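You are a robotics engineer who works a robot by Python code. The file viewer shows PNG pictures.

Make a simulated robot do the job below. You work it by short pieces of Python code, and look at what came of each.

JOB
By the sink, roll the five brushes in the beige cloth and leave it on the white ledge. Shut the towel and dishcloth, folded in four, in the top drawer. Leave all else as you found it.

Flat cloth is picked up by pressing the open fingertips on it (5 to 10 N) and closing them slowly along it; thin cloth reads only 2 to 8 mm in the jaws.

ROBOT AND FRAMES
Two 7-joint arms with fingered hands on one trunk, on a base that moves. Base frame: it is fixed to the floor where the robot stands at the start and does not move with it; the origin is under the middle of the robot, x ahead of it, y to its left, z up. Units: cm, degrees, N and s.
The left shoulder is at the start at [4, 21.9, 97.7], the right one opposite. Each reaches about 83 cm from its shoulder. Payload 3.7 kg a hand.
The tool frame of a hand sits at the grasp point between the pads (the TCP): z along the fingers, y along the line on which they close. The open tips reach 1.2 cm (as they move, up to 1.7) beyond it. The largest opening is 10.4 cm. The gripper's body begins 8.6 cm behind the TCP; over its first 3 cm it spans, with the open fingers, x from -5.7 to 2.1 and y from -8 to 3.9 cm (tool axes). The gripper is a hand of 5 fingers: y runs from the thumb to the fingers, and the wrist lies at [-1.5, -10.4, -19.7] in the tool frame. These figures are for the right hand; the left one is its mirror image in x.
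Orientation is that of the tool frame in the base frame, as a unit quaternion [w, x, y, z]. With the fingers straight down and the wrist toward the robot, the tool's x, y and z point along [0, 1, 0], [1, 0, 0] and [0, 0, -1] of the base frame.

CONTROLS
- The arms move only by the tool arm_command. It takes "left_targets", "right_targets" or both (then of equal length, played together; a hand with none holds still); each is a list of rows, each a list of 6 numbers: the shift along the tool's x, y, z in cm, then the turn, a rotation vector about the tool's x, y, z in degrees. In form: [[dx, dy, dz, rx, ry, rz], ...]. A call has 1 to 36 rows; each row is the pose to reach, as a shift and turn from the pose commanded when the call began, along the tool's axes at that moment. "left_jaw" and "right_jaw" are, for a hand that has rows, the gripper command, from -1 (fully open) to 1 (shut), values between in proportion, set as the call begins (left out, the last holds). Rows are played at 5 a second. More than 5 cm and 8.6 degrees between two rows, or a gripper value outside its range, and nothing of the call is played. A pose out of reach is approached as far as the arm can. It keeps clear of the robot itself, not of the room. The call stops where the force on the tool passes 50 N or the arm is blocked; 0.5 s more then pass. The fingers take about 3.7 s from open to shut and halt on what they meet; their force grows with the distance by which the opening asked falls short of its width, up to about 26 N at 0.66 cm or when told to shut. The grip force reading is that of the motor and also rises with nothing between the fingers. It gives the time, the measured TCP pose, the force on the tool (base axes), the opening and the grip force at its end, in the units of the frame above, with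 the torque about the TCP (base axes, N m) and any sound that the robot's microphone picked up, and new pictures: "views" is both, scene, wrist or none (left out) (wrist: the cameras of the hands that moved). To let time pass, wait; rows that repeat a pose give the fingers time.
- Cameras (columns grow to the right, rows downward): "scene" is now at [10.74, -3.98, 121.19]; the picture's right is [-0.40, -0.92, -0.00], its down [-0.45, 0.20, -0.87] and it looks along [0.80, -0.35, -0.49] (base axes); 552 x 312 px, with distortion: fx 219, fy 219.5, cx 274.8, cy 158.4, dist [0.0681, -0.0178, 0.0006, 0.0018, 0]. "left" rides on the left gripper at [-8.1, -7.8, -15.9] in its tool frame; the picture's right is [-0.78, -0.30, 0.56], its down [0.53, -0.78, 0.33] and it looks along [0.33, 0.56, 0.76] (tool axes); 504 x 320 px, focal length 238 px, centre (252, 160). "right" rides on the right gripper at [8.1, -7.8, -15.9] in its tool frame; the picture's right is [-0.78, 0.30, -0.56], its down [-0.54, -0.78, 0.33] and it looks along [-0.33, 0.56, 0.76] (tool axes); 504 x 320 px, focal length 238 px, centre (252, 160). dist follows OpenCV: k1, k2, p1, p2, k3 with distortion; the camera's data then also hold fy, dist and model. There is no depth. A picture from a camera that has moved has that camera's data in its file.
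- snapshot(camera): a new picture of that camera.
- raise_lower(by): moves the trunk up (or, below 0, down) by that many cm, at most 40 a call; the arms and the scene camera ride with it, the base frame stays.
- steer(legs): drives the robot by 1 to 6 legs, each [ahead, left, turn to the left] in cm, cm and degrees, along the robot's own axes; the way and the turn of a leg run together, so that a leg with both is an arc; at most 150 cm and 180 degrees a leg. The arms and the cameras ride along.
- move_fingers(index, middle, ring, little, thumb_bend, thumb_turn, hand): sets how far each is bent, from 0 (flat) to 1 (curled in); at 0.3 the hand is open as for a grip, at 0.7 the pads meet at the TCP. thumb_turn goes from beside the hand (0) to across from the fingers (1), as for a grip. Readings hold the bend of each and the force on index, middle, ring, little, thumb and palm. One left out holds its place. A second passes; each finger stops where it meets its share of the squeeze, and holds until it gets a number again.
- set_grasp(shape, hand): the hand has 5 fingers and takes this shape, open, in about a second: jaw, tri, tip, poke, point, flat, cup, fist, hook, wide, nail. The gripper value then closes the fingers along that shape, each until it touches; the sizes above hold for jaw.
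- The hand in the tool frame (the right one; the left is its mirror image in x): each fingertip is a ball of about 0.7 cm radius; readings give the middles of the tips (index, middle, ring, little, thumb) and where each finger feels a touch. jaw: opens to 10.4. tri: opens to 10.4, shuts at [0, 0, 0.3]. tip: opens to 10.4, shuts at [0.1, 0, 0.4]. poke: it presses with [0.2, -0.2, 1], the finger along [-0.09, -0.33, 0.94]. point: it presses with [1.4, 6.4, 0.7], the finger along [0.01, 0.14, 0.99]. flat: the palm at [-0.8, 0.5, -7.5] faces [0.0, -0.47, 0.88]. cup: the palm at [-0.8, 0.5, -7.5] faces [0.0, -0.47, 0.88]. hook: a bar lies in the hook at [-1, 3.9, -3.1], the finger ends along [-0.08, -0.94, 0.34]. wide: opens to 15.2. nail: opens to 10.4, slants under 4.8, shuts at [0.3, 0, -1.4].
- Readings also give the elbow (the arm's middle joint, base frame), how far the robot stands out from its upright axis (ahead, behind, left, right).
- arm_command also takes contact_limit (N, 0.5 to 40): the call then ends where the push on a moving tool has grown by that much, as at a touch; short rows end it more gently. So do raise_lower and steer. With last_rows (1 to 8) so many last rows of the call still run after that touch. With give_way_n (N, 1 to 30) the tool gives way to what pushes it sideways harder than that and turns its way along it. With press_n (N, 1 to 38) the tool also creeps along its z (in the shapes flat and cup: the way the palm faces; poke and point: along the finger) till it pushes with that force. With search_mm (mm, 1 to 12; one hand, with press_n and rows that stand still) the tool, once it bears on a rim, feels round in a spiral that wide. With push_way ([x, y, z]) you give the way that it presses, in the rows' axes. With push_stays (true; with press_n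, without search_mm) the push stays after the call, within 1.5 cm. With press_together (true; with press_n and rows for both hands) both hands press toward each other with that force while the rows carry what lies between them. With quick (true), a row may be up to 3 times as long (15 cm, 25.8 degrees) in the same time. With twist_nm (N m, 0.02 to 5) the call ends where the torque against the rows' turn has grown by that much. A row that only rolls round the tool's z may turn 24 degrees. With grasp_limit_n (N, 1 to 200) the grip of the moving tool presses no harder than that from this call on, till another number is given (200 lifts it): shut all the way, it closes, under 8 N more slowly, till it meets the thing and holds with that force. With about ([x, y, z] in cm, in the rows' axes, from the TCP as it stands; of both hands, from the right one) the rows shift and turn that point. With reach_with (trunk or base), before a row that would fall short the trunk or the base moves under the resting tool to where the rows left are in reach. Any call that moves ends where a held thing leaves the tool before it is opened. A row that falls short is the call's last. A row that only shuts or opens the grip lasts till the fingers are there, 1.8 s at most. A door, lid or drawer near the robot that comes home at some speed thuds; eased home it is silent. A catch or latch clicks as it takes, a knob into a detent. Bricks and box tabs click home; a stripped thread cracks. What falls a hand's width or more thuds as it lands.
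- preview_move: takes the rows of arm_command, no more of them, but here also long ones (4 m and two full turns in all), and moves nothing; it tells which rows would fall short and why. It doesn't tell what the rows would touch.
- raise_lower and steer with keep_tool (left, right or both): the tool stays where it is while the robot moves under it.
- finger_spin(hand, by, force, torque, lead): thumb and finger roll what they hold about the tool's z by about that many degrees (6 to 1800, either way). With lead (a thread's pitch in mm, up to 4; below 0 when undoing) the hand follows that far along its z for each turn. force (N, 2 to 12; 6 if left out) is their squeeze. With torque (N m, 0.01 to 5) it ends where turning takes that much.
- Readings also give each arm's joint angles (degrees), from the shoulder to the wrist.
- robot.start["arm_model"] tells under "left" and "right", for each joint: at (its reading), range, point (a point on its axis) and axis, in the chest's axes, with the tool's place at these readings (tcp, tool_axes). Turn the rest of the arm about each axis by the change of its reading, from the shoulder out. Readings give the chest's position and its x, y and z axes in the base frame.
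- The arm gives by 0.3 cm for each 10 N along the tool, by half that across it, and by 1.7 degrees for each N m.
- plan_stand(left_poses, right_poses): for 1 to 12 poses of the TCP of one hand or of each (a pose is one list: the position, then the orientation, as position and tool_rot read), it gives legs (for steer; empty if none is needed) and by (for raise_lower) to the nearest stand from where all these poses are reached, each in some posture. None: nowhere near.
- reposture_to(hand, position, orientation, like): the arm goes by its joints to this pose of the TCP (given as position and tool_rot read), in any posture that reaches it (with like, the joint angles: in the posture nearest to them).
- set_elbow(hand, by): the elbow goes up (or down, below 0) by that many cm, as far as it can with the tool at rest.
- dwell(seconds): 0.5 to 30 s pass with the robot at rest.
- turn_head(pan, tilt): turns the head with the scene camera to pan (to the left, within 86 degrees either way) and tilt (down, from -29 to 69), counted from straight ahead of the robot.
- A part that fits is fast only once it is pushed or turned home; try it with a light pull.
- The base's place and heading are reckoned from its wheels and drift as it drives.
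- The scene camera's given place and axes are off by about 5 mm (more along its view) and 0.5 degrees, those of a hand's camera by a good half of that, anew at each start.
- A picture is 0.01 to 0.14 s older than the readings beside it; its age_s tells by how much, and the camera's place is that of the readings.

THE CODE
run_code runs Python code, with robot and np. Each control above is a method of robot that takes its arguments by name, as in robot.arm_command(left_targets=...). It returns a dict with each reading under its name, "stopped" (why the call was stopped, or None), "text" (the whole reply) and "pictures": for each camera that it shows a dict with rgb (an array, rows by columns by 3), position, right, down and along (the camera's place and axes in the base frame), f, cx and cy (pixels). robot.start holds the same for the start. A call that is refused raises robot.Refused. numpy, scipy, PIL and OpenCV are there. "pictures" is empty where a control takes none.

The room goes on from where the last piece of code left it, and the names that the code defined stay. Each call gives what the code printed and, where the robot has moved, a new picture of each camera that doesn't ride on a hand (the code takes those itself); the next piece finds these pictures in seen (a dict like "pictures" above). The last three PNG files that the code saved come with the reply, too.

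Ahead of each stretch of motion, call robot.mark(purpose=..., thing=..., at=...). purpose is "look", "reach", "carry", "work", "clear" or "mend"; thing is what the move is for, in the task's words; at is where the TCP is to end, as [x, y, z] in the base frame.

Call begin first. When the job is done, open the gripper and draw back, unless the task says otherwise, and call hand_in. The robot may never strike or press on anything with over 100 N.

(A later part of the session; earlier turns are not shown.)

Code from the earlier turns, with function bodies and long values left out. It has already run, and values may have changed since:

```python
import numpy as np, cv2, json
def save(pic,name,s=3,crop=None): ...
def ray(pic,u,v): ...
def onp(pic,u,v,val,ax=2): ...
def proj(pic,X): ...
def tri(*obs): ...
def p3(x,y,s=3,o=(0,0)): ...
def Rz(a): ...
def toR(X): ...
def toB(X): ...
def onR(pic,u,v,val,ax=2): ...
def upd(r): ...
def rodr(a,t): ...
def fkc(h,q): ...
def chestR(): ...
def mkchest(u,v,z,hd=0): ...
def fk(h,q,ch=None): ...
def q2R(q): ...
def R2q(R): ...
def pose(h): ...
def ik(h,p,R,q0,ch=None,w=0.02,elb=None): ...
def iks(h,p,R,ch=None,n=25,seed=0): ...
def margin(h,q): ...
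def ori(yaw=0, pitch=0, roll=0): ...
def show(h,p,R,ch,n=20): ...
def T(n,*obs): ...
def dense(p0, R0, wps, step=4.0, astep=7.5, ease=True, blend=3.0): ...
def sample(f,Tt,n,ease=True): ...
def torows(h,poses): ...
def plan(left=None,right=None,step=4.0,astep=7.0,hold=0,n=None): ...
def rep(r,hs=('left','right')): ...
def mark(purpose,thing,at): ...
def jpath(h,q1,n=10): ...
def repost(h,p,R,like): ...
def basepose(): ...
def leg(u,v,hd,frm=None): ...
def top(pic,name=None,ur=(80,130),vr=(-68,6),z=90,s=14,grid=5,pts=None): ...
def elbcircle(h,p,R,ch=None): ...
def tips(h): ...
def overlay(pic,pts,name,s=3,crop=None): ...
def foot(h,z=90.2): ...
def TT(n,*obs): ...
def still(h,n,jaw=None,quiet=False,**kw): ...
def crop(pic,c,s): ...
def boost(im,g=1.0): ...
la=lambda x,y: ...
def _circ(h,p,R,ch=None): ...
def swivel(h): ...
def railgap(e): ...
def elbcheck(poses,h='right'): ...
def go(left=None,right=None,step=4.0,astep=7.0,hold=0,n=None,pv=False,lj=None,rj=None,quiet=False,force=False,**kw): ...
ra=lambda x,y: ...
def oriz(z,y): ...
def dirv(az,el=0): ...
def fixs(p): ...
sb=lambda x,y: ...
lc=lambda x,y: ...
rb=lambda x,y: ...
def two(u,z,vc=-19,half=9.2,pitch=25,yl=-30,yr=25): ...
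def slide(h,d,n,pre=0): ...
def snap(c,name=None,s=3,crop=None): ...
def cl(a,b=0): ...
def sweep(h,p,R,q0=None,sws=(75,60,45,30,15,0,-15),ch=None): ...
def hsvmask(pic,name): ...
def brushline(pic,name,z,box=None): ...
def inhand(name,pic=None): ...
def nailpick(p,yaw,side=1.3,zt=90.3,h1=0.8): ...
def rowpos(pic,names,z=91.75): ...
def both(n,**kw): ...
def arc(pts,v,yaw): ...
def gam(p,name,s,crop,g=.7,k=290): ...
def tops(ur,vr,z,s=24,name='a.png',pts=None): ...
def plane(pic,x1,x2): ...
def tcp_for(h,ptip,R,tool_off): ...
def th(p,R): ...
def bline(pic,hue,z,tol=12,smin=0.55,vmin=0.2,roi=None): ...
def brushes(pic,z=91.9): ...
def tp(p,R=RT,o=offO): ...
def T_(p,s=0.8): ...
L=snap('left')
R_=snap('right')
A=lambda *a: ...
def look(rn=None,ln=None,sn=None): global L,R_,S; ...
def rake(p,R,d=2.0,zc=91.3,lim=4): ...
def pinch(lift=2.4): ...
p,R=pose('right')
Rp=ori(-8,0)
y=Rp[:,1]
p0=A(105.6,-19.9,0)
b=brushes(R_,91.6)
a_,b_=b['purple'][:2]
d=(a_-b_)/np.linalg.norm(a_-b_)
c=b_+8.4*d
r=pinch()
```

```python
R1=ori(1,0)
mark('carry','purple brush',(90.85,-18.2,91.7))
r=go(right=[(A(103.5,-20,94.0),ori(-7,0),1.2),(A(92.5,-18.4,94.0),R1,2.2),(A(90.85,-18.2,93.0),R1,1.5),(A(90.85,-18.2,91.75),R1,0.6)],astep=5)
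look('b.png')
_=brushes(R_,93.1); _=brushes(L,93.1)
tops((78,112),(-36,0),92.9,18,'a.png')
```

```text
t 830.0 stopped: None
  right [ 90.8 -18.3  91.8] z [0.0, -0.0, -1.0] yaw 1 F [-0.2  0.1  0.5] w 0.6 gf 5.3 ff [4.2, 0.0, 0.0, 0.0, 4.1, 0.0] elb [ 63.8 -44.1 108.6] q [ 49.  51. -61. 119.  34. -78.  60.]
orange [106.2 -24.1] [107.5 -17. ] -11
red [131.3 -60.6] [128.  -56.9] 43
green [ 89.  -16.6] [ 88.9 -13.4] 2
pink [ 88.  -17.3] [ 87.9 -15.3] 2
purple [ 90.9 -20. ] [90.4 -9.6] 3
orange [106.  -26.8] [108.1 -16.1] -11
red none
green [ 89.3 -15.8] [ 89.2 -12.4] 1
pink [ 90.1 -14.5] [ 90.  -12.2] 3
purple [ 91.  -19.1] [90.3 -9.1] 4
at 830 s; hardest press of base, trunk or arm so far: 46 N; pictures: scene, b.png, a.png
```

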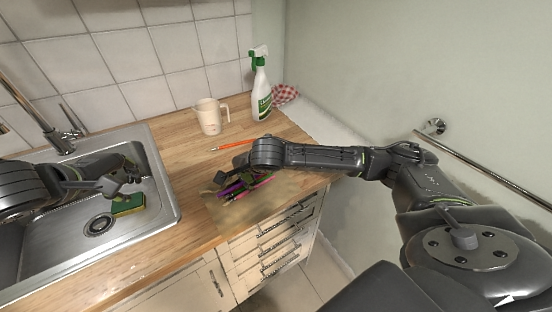

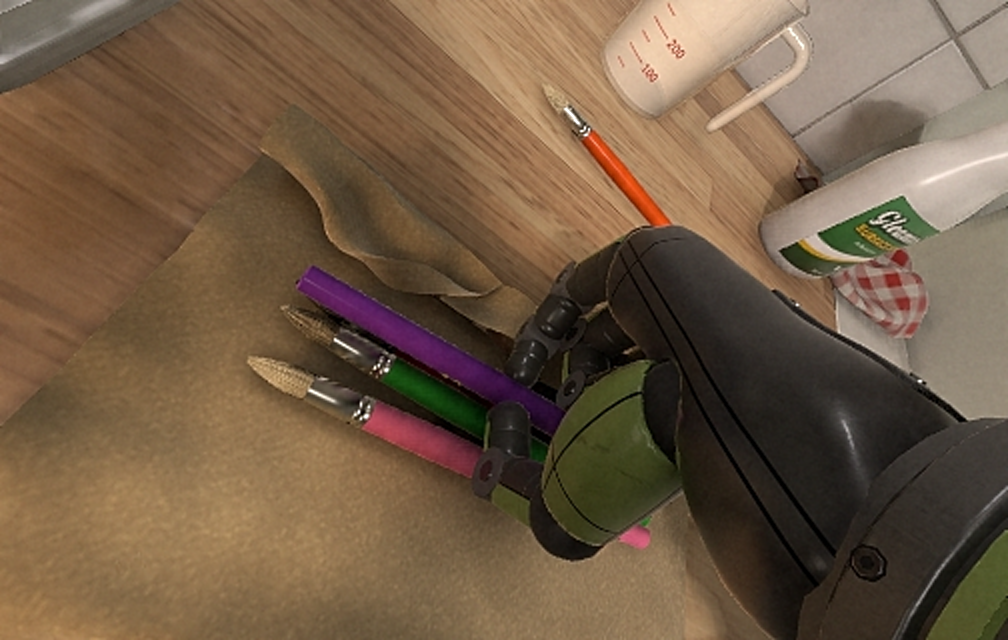

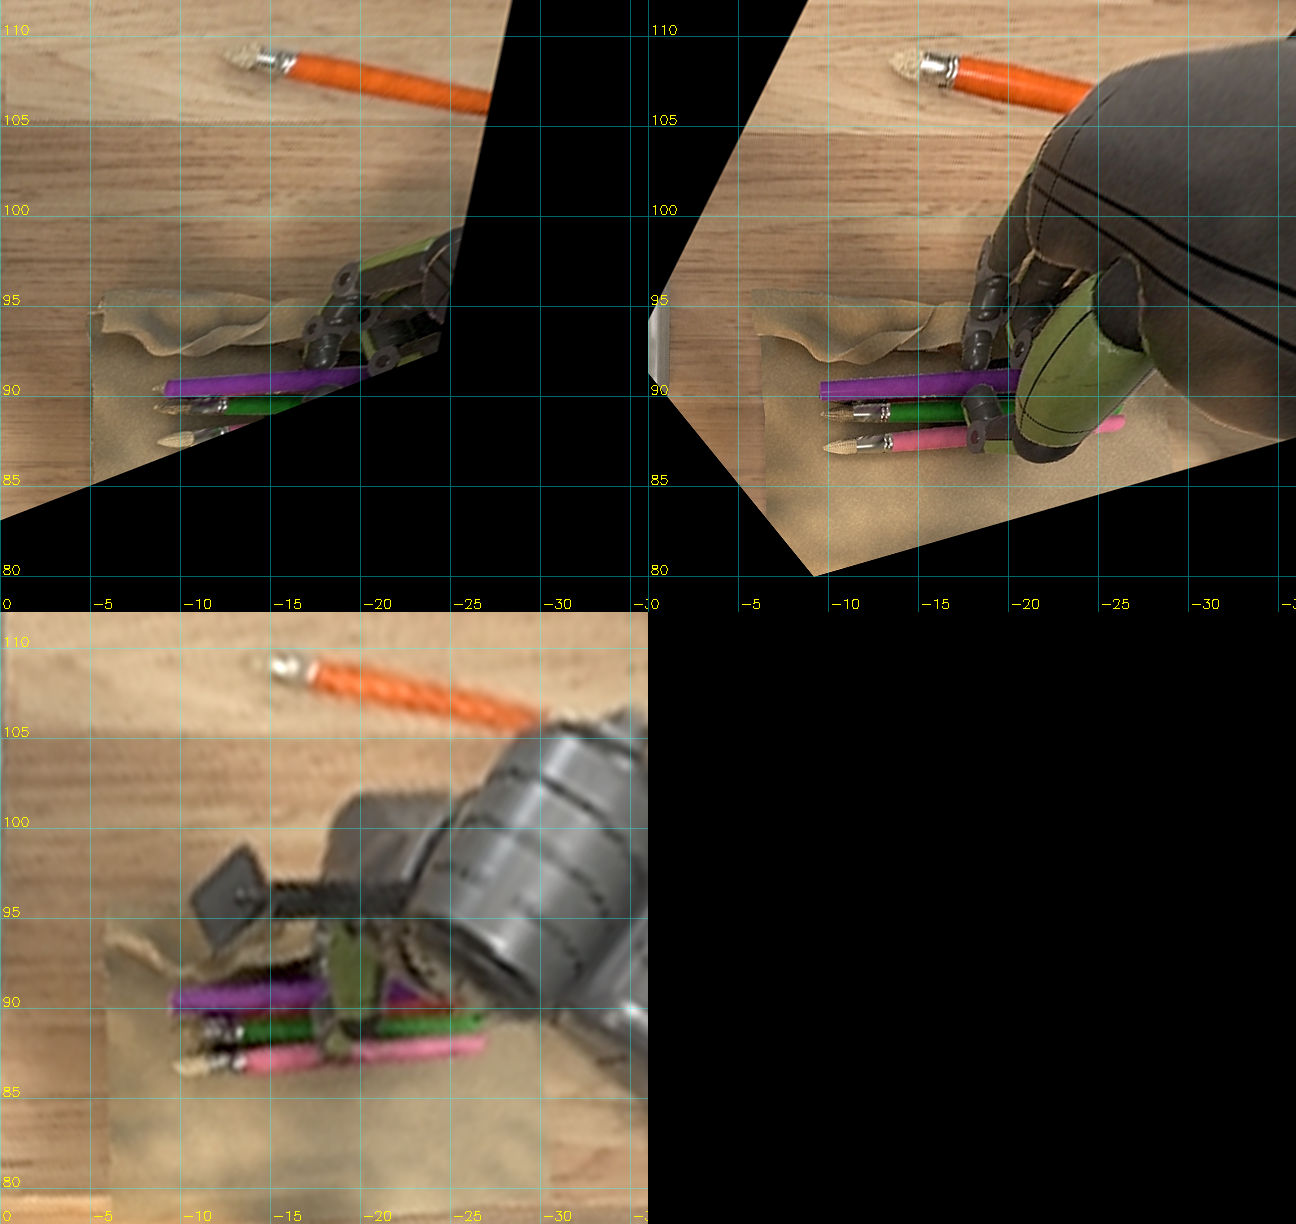

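```python
mark('clear','purple brush',(90.75,-18.2,94))
p,R=pose('right')
r=go(right=[(A(90.72,-18.25,91.7),R1,0.5)],quiet=True)
r=still('right',2,jaw=0.72,quiet=True)
Rp=ori(-11,0)
b=brushes(L,91.6); a_,b_=b['orange'][:2]; d=(a_-b_)/np.linalg.norm(a_-b_); c=b_+5.6*d; print(c)
mark('reach','orange brush',(c[0]+0.3,c[1]-0.3,90.4))
r=go(right=[(p+[0,0,2.2],R,1.3),(A(96,-19.5,94.6),ori(-3,0),3),(A(106,-22.5,94.0),Rp,3),(A(c[0]+0.3,c[1]-0.4,92.0),Rp,1.2)],rj=0.6)
print(tips('right'))
look('b.png')
_=brushes(R_,91.6); _=brushes(L,91.6)
tops((84,114),(-36,0),91.6,18,'a.png')
```

```text
orange [107.5 -28.9] [109.8 -17.5] -11
red none
green [ 89.7 -17.2] [ 89.6 -13.5] 1
pink [ 90.6 -15.8] [ 90.5 -13.3] 3
purple [ 91.6 -20.7] [ 90.8 -10. ] 4
[108.7 -23. ]
t 834.6 stopped: None
  right [109.  -23.3  92. ] z [0.0, -0.0, -1.0] yaw -11 F [-0.2  0.2  0.2] w 1.98 gf 0.0 ff [0.0, 0.0, 0.0, 0.0, 0.0, 0.1] elb [ 72.  -36.1 109.9] q [ 62.  32. -59.  71.  38. -68.  45.]
[[110.9 -23.3  93.4]
 [108.5 -24.1  96.7]
 [107.9 -25.6  97.6]
 [107.5 -26.8  98.2]
 [107.3 -22.8  93.5]]
orange [108.4 -26.5] [110.1 -17.7] -11
red [129.9 -66.4] [128.3 -63.3] 27
green none
pink none
purple none
orange [108.7 -23.3] [109.7 -17.3] -10
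red [ 91.8 -22.8] [ 91.5 -13.6] 2
green [ 89.8 -17.4] [ 89.6 -13.5] 4
pink [ 91.6 -22. ] [ 91.3 -13.6] 2
purple [ 91.1 -21.7] [90.5 -9.8] 3
at 835 s; hardest press of base, trunk or arm so far: 46 N; pictures: scene, b.png, a.png
```

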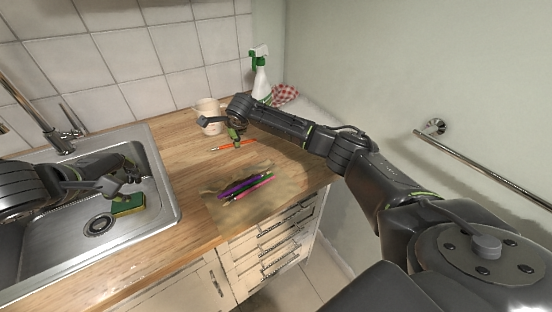

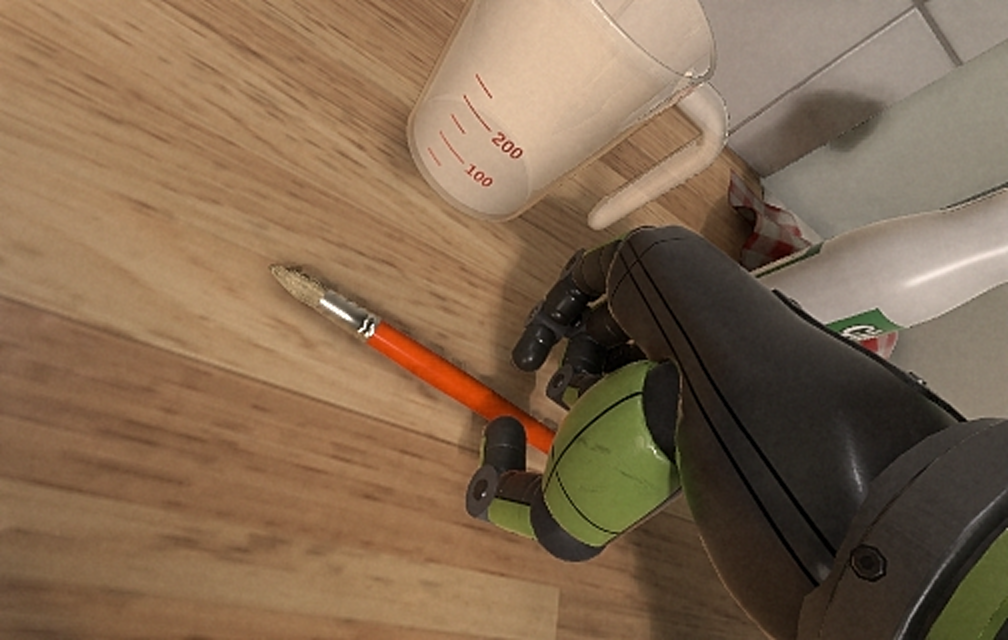

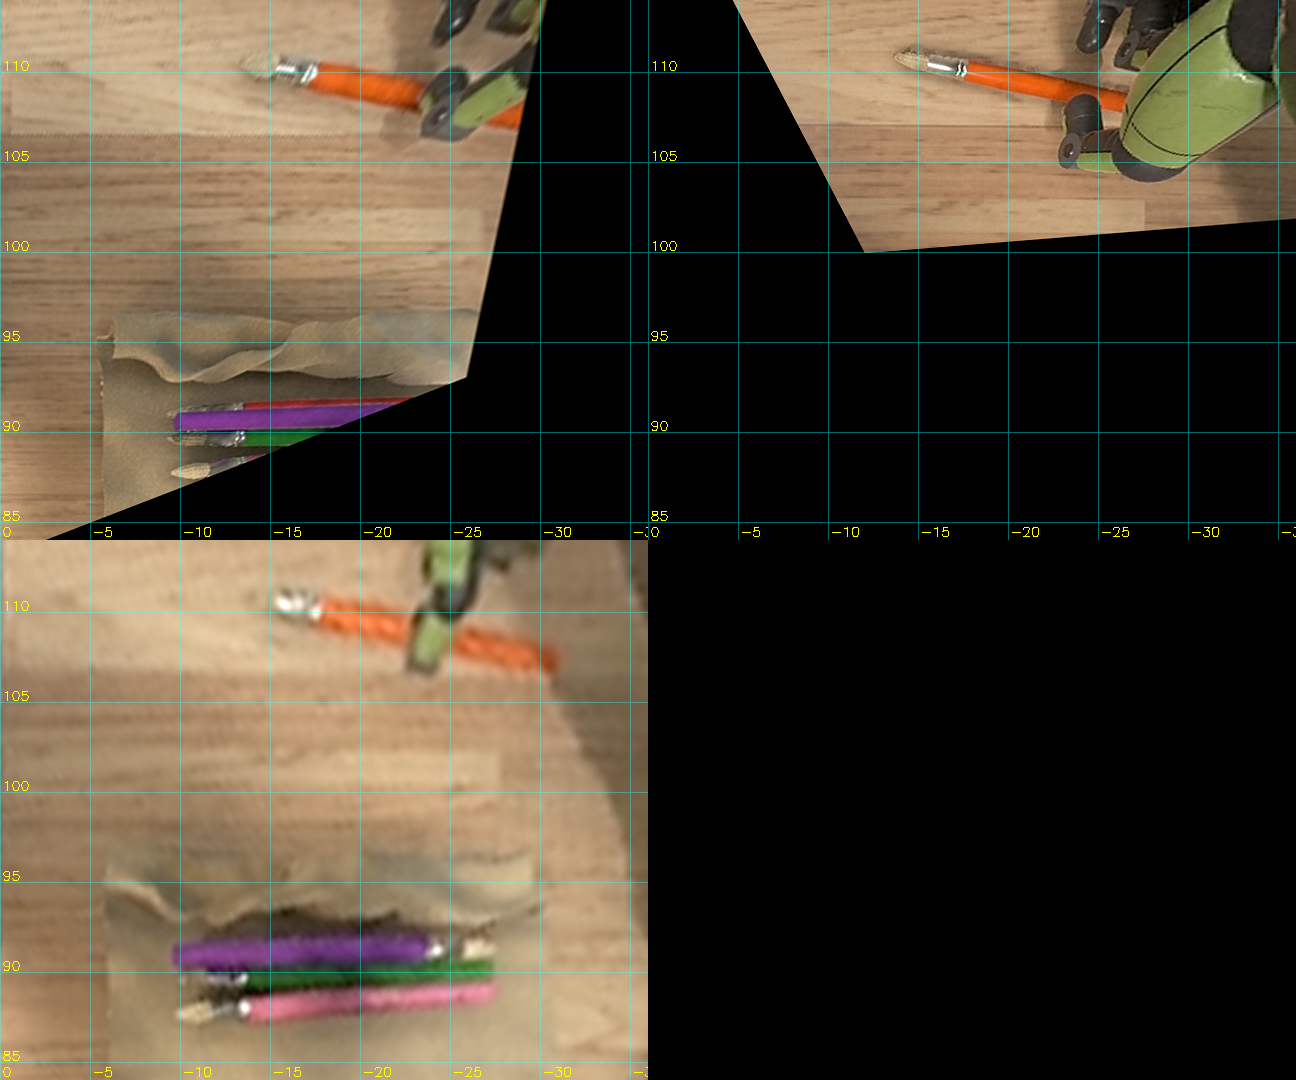

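```python
r=go(right=[(A(109.0,-23.4,91.0),Rp,0.8),(A(109.0,-23.4,90.35),Rp,0.5)],contact_limit=5)
mark('carry','orange brush',(89.2,-19,92))
r=pinch()
print(tips('right'))
look('b.png')
_=brushes(R_,94); _=brushes(L,94)
tops((84,114),(-36,0),94,18,'a.png')
```

```text
t 836.0 stopped: None
  right [108.9 -23.4  90.3] z [0.0, -0.0, -1.0] yaw -11 F [0.1 0.  0.2] w 1.98 gf 0.1 ff [0.0, 0.0, 0.0, 0.0, 0.1, 0.0] elb [ 71.8 -36.  109.2] q [ 61.  32. -59.  70.  36. -66.  46.]
t 838.7 stopped: None
  right [109.  -23.5  90.2] z [0.0, -0.0, -1.0] yaw -11 F [ 0.3 -0.2  3.2] w 0.72 gf 5.6 ff [7.6, 0.1, 0.1, 0.0, 4.3, 0.1] elb [ 71.7 -35.9 109.1] q [ 61.  32. -59.  70.  36. -66.  46.]
t 839.8 stopped: None
  right [109.  -23.4  92.4] z [0.0, -0.0, -1.0] yaw -11 F [-0.1  0.2 -0.1] w 0.66 gf 4.8 ff [4.0, 0.0, 0.0, 0.1, 4.1, 0.1] elb [ 72.  -36.1 109.9] q [ 62.  32. -58.  71.  37. -69.  45.]
[[110.  -23.2  93.9]
 [108.5 -24.1  98.2]
 [108.  -25.8  98.8]
 [107.6 -26.8  99.3]
 [107.8 -23.   93.9]]
orange [108.5 -25.4] [109.5 -17.6] -8
red [129. -46.] [128.1 -44.1] 25
green none
pink none
purple none
orange [108.6 -22.9] [108.9 -16.9] -3
red [ 91.  -20.1] [ 90.7 -11.8] 2
green [ 89.1 -15.2] [ 88.9 -11.7] 3
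pink [ 90.8 -19.4] [ 90.5 -11.7] 2
purple [ 90.3 -19.2] [89.8 -8.3] 3
at 840 s; hardest press of base, trunk or arm so far: 46 N; pictures: scene, b.png, a.png
```

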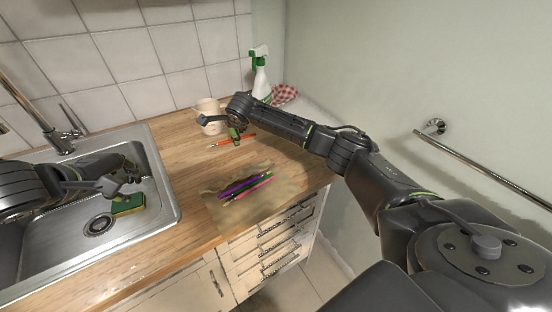

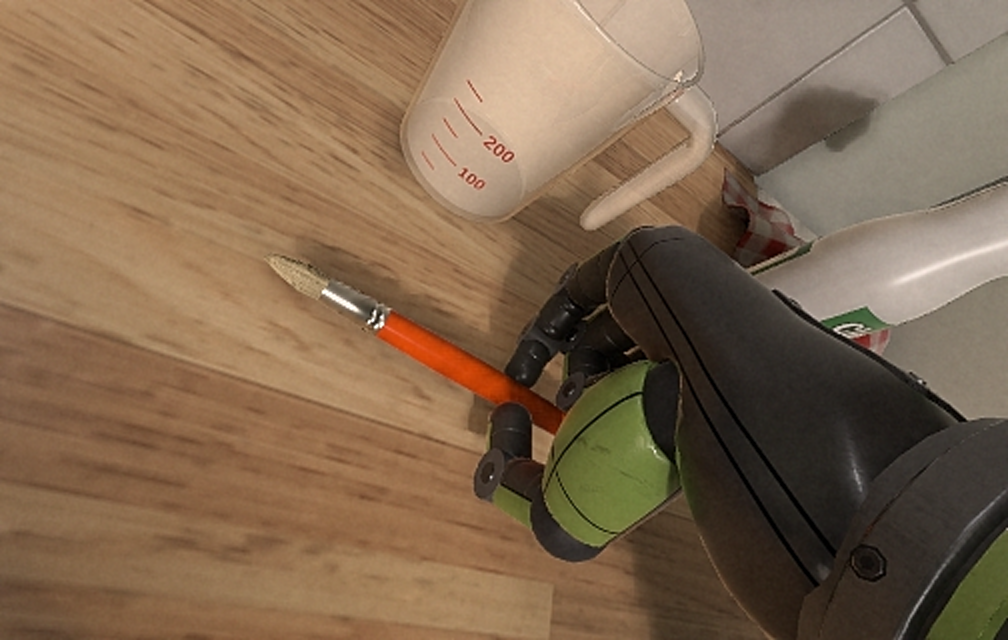

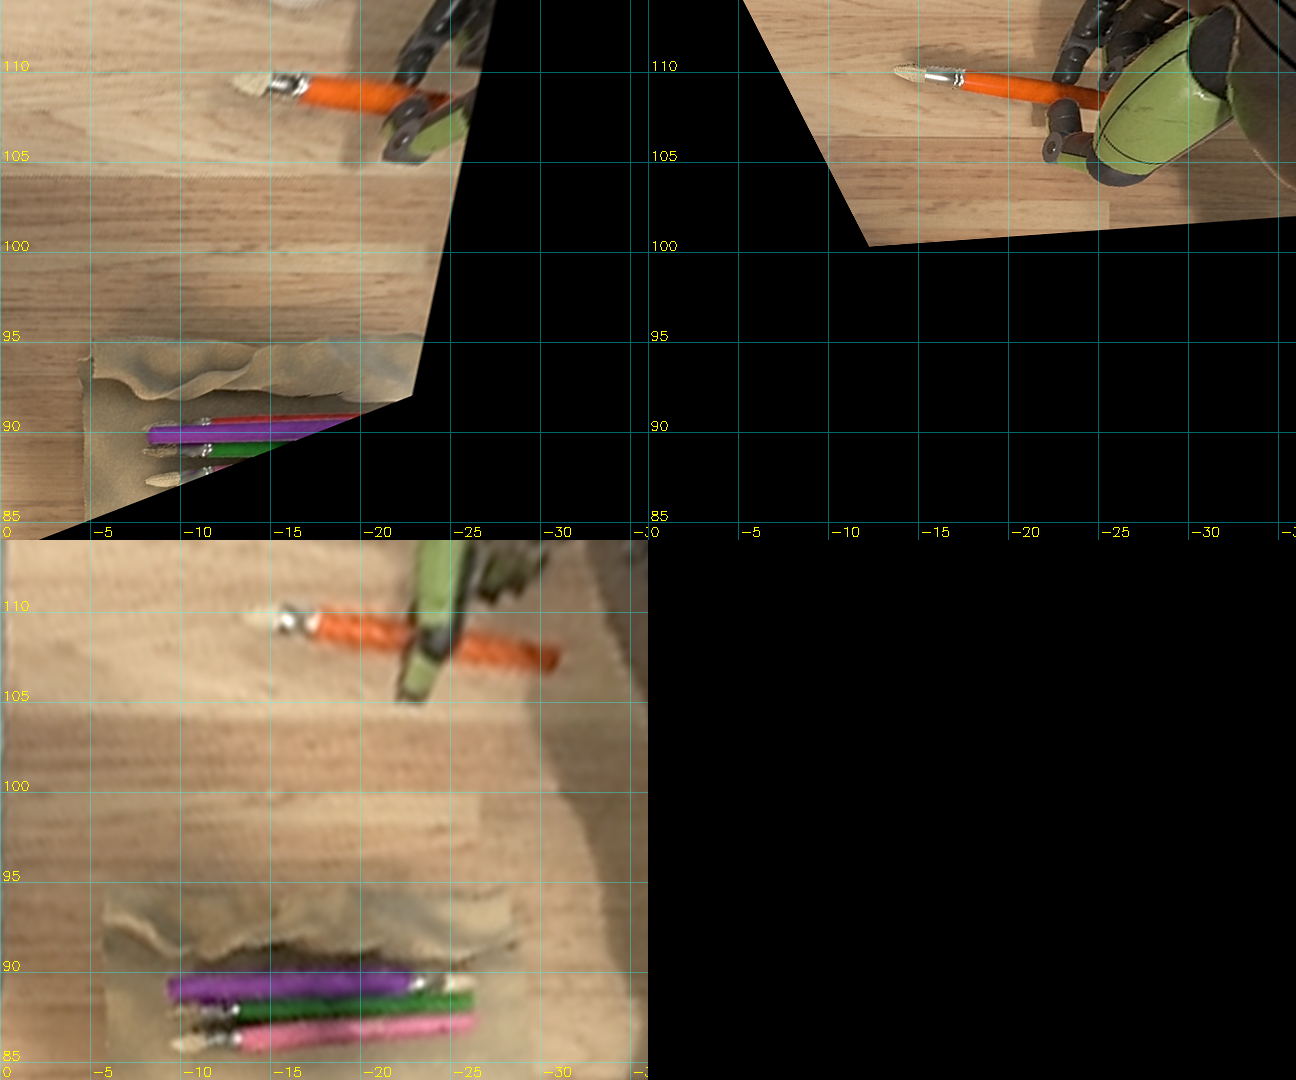

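```python
R1=ori(0,18)
mark('carry','orange brush',(89.7,-19.25,92.3))
r=go(right=[(A(107.5,-23,94.2),ori(-10,2),1.2),(A(92.0,-19.5,94.6),ori(0,16),2.4),(A(89.7,-19.25,93.4),R1,1.5),(A(89.7,-19.25,92.35),R1,0.6)],astep=5)
print(tips('right'))
look('b.png')
_=brushes(R_,93.6); _=brushes(L,93.6)
tops((78,102),(-36,0),93.4,18,'a.png')
```

```text
t 842.9 stopped: None
  right [ 89.7 -19.2  92.4] z [0.31, -0.0, -0.95] yaw 0 F [-0.3  0.6  0.8] w 0.66 gf 4.7 ff [3.9, 0.0, 0.0, 0.1, 3.9, 0.0] elb [ 59.2 -46.3 107.6] q [ 38.  57. -61. 129.   8. -71.  72.]
[[ 90.2 -18.9  94.1]
 [ 87.7 -20.   97.8]
 [ 87.3 -21.7  98.3]
 [ 87.  -22.9  98.7]
 [ 88.  -19.   93.4]]
orange [ 89.4 -21.5] [ 88.7 -13.4] 5
red [ 86.9 -17.2] [ 86.9 -15.9] 3
green [19.6 27.4] [ 3.1 37.1] 59
pink [ 89.8 -15.6] [ 89.6 -14. ] 7
purple [ 89.6 -12.3] [89.4 -9.7] 5
orange [ 89.8 -17. ] [ 88.9 -12.9] 13
red [ 91. -18.] [ 90.8 -12.1] 2
green none
pink [ 90.8 -17.9] [ 90.7 -13.9] 2
purple [ 90.5 -17.6] [90.  -8.6] 3
at 843 s; hardest press of base, trunk or arm so far: 46 N; pictures: scene, b.png, a.png
```

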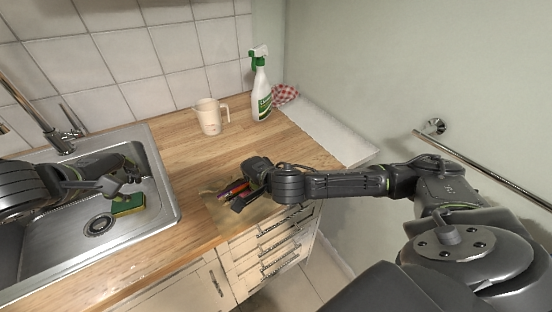

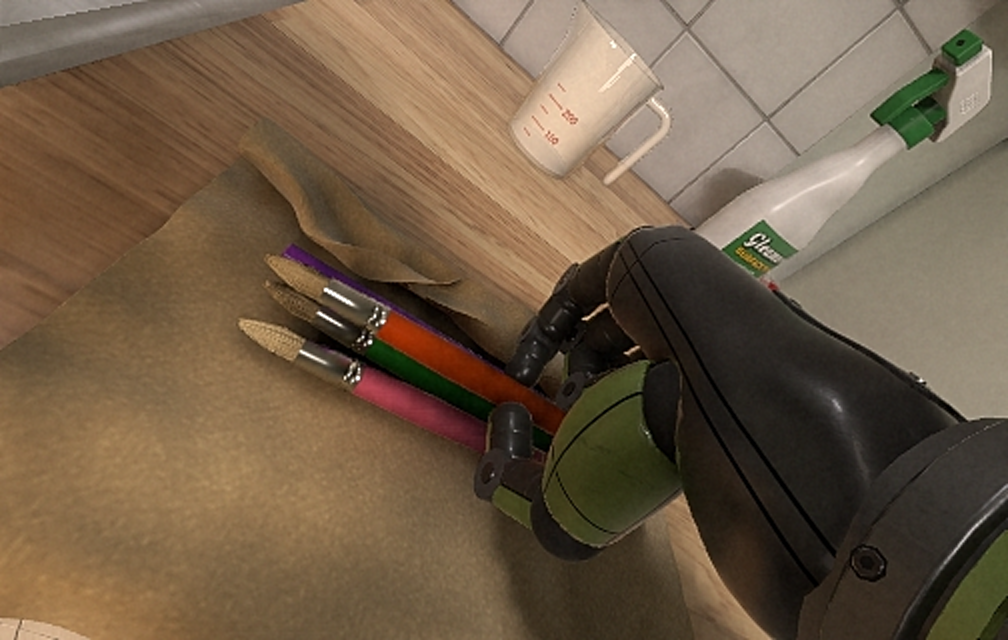

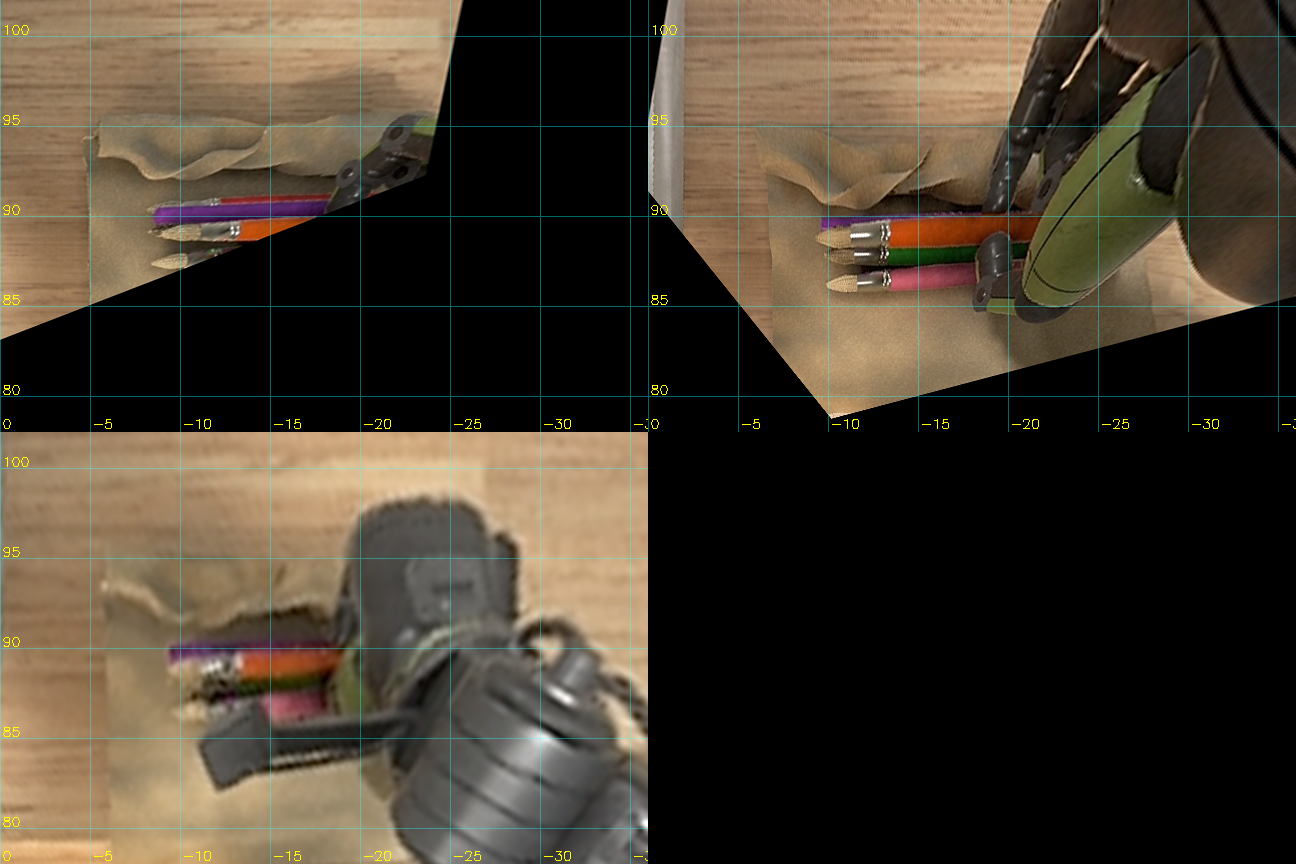

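```python
mark('clear','orange brush',(84,-28,97))
r=go(right=[(A(89.75,-19.25,92.2),R1,0.5)],quiet=True)
r=still('right',2,jaw=0.72,quiet=True)
r=go(right=[(A(89.5,-19.4,95),R1,1.4),(A(84,-28,97.5),ori(12,10),3.5)])
look('b.png',None,'c.png')
tops((76,102),(-36,0),91.5,18,'a.png')
```

```text
t 846.8 stopped: None
  right [ 84.1 -28.   97.5] z [0.17, 0.04, -0.98] yaw 12 F [-0.3  0.5  0.5] w 1.42 gf 0.0 ff [0.1, 0.1, 0.0, 0.0, 0.1, 0.0] elb [ 49.8 -52.2 120.3] q [ 40.  87. -55. 135.  42. -45.  53.]
at 847 s; hardest press of base, trunk or arm so far: 46 N; pictures: scene, b.png, c.png, a.png
```

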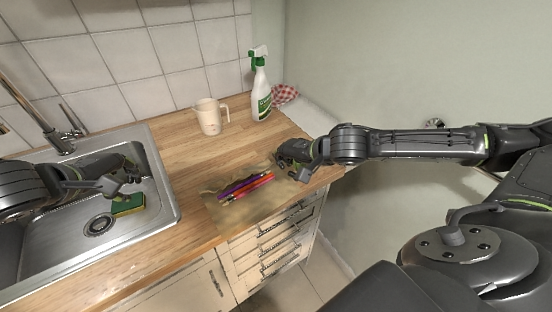

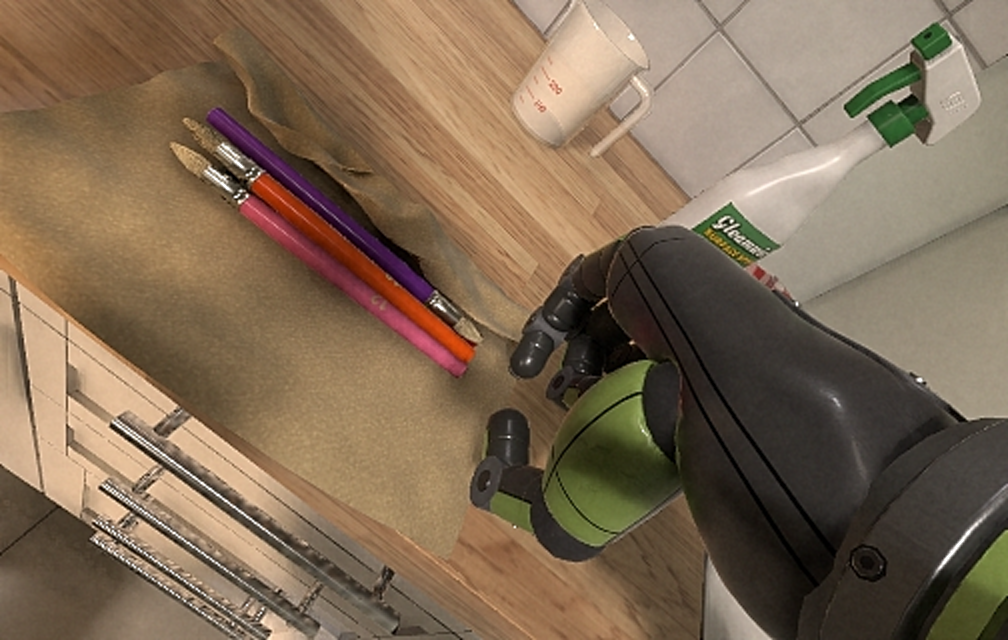

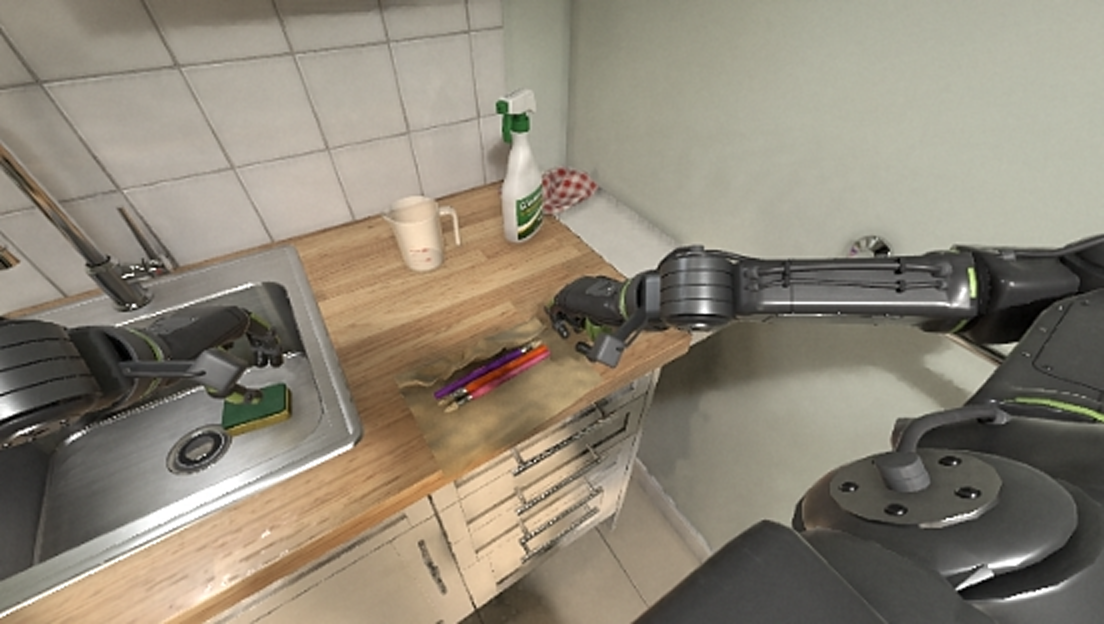

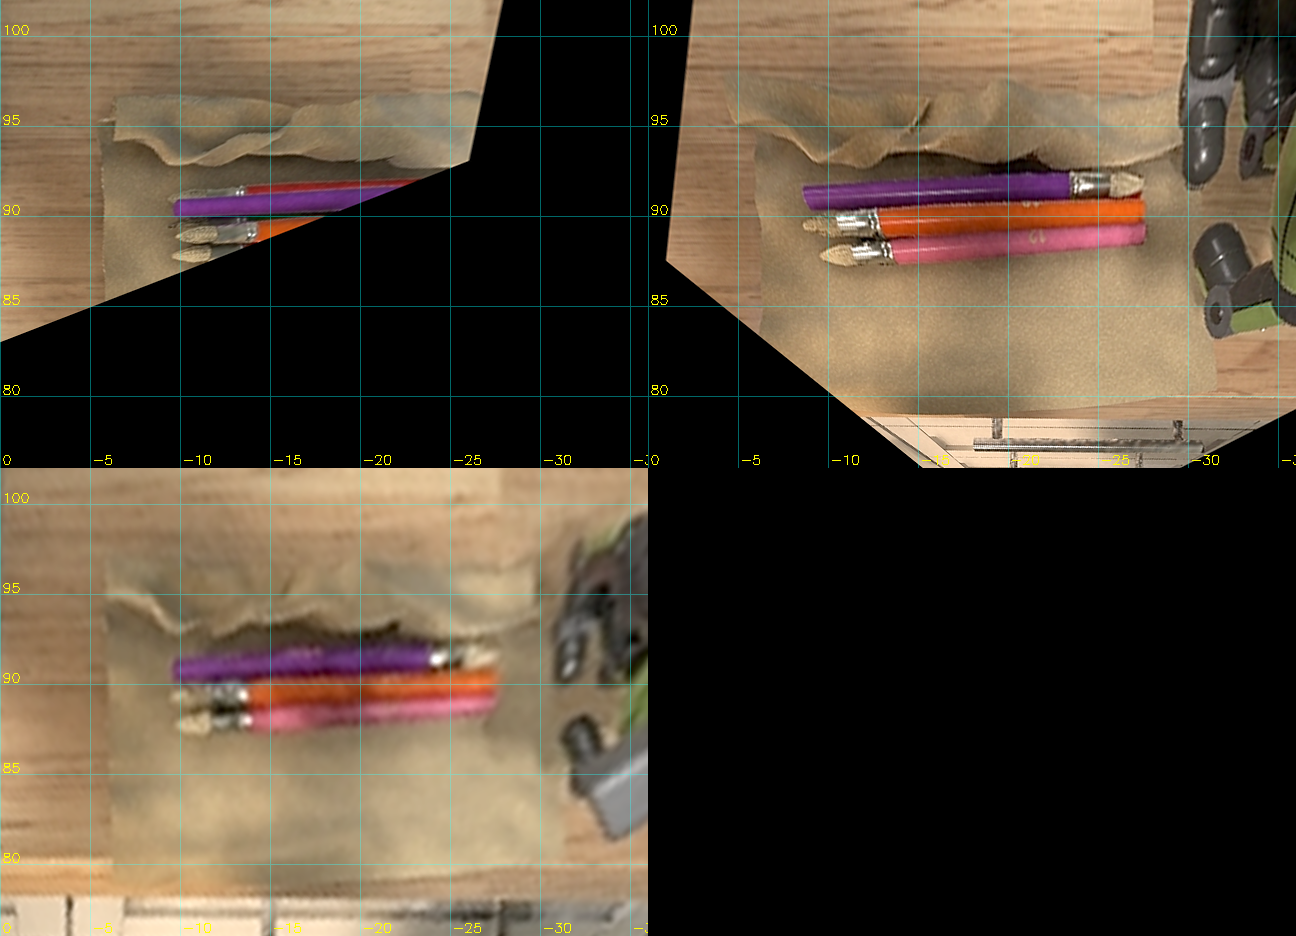

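```python
PP=48
RL=ori(-8,PP); RR=ori(8,PP)
off=A(0,2.5,0.37)
FL=A(81.3,-8.1,91.85); FR=A(82.2,-29.4,91.85)
pl=FL-RL@off; pr=FR-RR@off
print(pl,pr)
r=go(left=[(A(86,-2,99),ori(-20,30)),(pl+[0,0,1.5],RL)],right=[(pr+[0,0,1.5],RR)],pv=True)
print(r['text'][:1500])
```

```text
[79.4 -7.8 90.2] [ 80.3 -29.7  90.2]
swivel, rail gap now, with drift: (96, np.float64(3.1), np.float64(3.1))
8 rows: every row is in reach
every row is in reach
left fingertips at the last pose, as now bent (base frame): [[78.7, -21.0, 93.0], [79.3, -19.2, 93.1], [73.7, -15.9, 94.9], [73.4, -14.7, 95.3], [76.1, -19.2, 89.9]]
right fingertips at the last pose, as now bent (base frame): [[74.8, -41.1, 93.7], [71.0, -42.2, 94.7], [70.2, -43.8, 95.1], [69.6, -44.9, 95.4], [72.7, -41.2, 91.7]]
at 847 s; hardest press of base, trunk or arm so far: 46 N; pictures: scene
```

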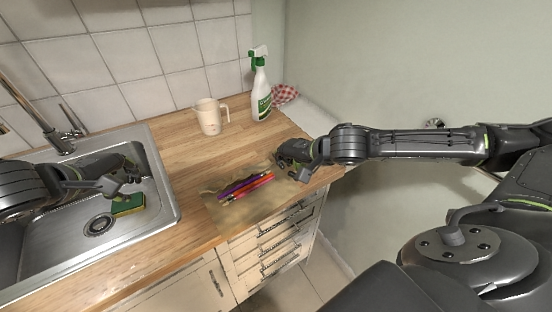

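```python
def elb(h,p,R,s):
    c0,rr,dn,out,w,sh=_circ(h,p,R); return c0+rr*(dn*np.cos(np.radians(s))+out*np.sin(np.radians(s))),w,sh
for (p,R) in (pose('right'),(pr+[0,0,1.5],RR),(A(86,-29.5,97.5),ori(8,20)),(A(92,-29.5,93.5),ori(8,-15))):
    print(p)
    for s in (30,45,60,75,96,110):
        e,w,sh=elb('right',p,R,s); print('  ',s,e,round(railgap(e),1),w,sh)
```

```text
[ 84.1 -28.   97.5]
   30 [ 50.1 -37.2  94.9] 17.9 [ 71.  -32.4 115. ] [ 47.2 -20.5 121.8]
   45 [ 48.5 -42.8  99.1] 11.0 [ 71.  -32.4 115. ] [ 47.2 -20.5 121.8]
   60 [ 47.9 -47.3 104.5] 4.8 [ 71.  -32.4 115. ] [ 47.2 -20.5 121.8]
   75 [ 48.1 -50.4 110.9] 1.9 [ 71.  -32.4 115. ] [ 47.2 -20.5 121.8]
   96 [ 49.9 -52.2 120.5] 6.5 [ 71.  -32.4 115. ] [ 47.2 -20.5 121.8]
   110 [ 52.  -51.6 126.8] 7.1 [ 71.  -32.4 115. ] [ 47.2 -20.5 121.8]
[ 80.3 -29.7  91.7]
   30 [ 32.  -23.2  94. ] 30.9 [ 59.1 -34.2  97.2] [ 47.2 -20.5 121.8]
   45 [ 30.1 -29.4  96.5] 24.3 [ 59.1 -34.2  97.2] [ 47.2 -20.5 121.8]
   60 [ 29.8 -35.5  99.7] 17.5 [ 59.1 -34.2  97.2] [ 47.2 -20.5 121.8]
   75 [ 31.2 -41.1 103.5] 11.1 [ 59.1 -34.2  97.2] [ 47.2 -20.5 121.8]
   96 [ 35.8 -47.4 109.2] 4.4 [ 59.1 -34.2  97.2] [ 47.2 -20.5 121.8]
   110 [ 40.2 -50.3 112.9] 3.0 [ 59.1 -34.2  97.2] [ 47.2 -20.5 121.8]
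[ 86.  -29.5  97.5]
   30 [ 47.1 -36.1  94.1] 19.3 [ 69.9 -33.3 112.5] [ 47.2 -20.5 121.8]
   45 [ 45.6 -41.7  98.1] 12.4 [ 69.9 -33.3 112.5] [ 47.2 -20.5 121.8]
   60 [ 45.2 -46.4 103.4] 5.9 [ 69.9 -33.3 112.5] [ 47.2 -20.5 121.8]
   75 [ 45.8 -49.9 109.6] 2.1 [ 69.9 -33.3 112.5] [ 47.2 -20.5 121.8]
   96 [ 48.3 -52.2 118.9] 6.0 [ 69.9 -33.3 112.5] [ 47.2 -20.5 121.8]
   110 [ 50.9 -52.  125. ] 6.7 [ 69.9 -33.3 112.5] [ 47.2 -20.5 121.8]
[ 92.  -29.5  93.5]
   30 [ 63.1 -36.4  99.3] 16.7 [ 87.3 -31.7 115.2] [ 47.2 -20.5 121.8]
   45 [ 62.4 -41.  102.8] 11.3 [ 87.3 -31.7 115.2] [ 47.2 -20.5 121.8]
   60 [ 62.1 -44.6 107.3] 7.1 [ 87.3 -31.7 115.2] [ 47.2 -20.5 121.8]
   75 [ 62.3 -46.9 112.6] 5.8 [ 87.3 -31.7 115.2] [ 47.2 -20.5 121.8]
   96 [ 63.4 -47.9 120.5] 9.8 [ 87.3 -31.7 115.2] [ 47.2 -20.5 121.8]
   110 [ 64.5 -46.9 125.7] 11.8 [ 87.3 -31.7 115.2] [ 47.2 -20.5 121.8]
at 847 s; hardest press of base, trunk or arm so far: 46 N; pictures: none, as the robot has not moved
```

```python
mark('reach','beige cloth near hem',pr+[0,0,1.2])
r=upd(robot.set_grasp(shape='tri',hand='right'))
r=go(left=[(A(86,-2,99),ori(-20,28)),(pl+[-0.6,0,4],RL,3),(pl+[0,0,1.2],RL,1.5)],right=[(A(82,-29,98.5),ori(10,28)),(pr+[-0.6,0,4],RR,3),(pr+[0,0,1.2],RR,1.5)],lj=0.3,rj=0.3,n=14,grasp_limit_n=10)
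print(tips('left'));print(tips('right'))
look('b.png','c.png')
tops((74,100),(-36,0),91.2,18,'a.png')
```

```text
t 851.8 stopped: None
  left [79.5 -7.7 91.5] z [0.73, -0.1, -0.67] yaw -8 F [-1.9  0.1 -0.6] w 3.64 gf 0.0 ff [0.0, 0.0, 0.1, 0.0, 0.0, 0.0] elb [ 70.6  23.5 100.2] q [  48.    4. -112.  111.  -41. -109.   96.]
  right [ 80.3 -29.6  91.5] z [0.74, 0.1, -0.67] yaw 8 F [-0.5  0.2  1.8] w 3.72 gf 0.0 ff [0.1, 0.0, 0.0, 0.0, 0.0, 0.1] elb [ 48.9 -52.  117.9] q [ 28.  85. -93. 128. -75. -62. 135.]
[[81.3 -8.9 93.1]
 [81.6 -7.1 93. ]
 [75.3 -4.6 94.7]
 [74.8 -3.4 95. ]
 [77.9 -7.5 89.3]]
[[ 82.1 -28.6  93. ]
 [ 82.3 -30.3  93. ]
 [ 76.1 -32.8  94.6]
 [ 75.7 -34.   95.1]
 [ 78.7 -29.9  89.3]]
at 852 s; hardest press of base, trunk or arm so far: 46 N; pictures: scene, b.png, c.png, a.png
```

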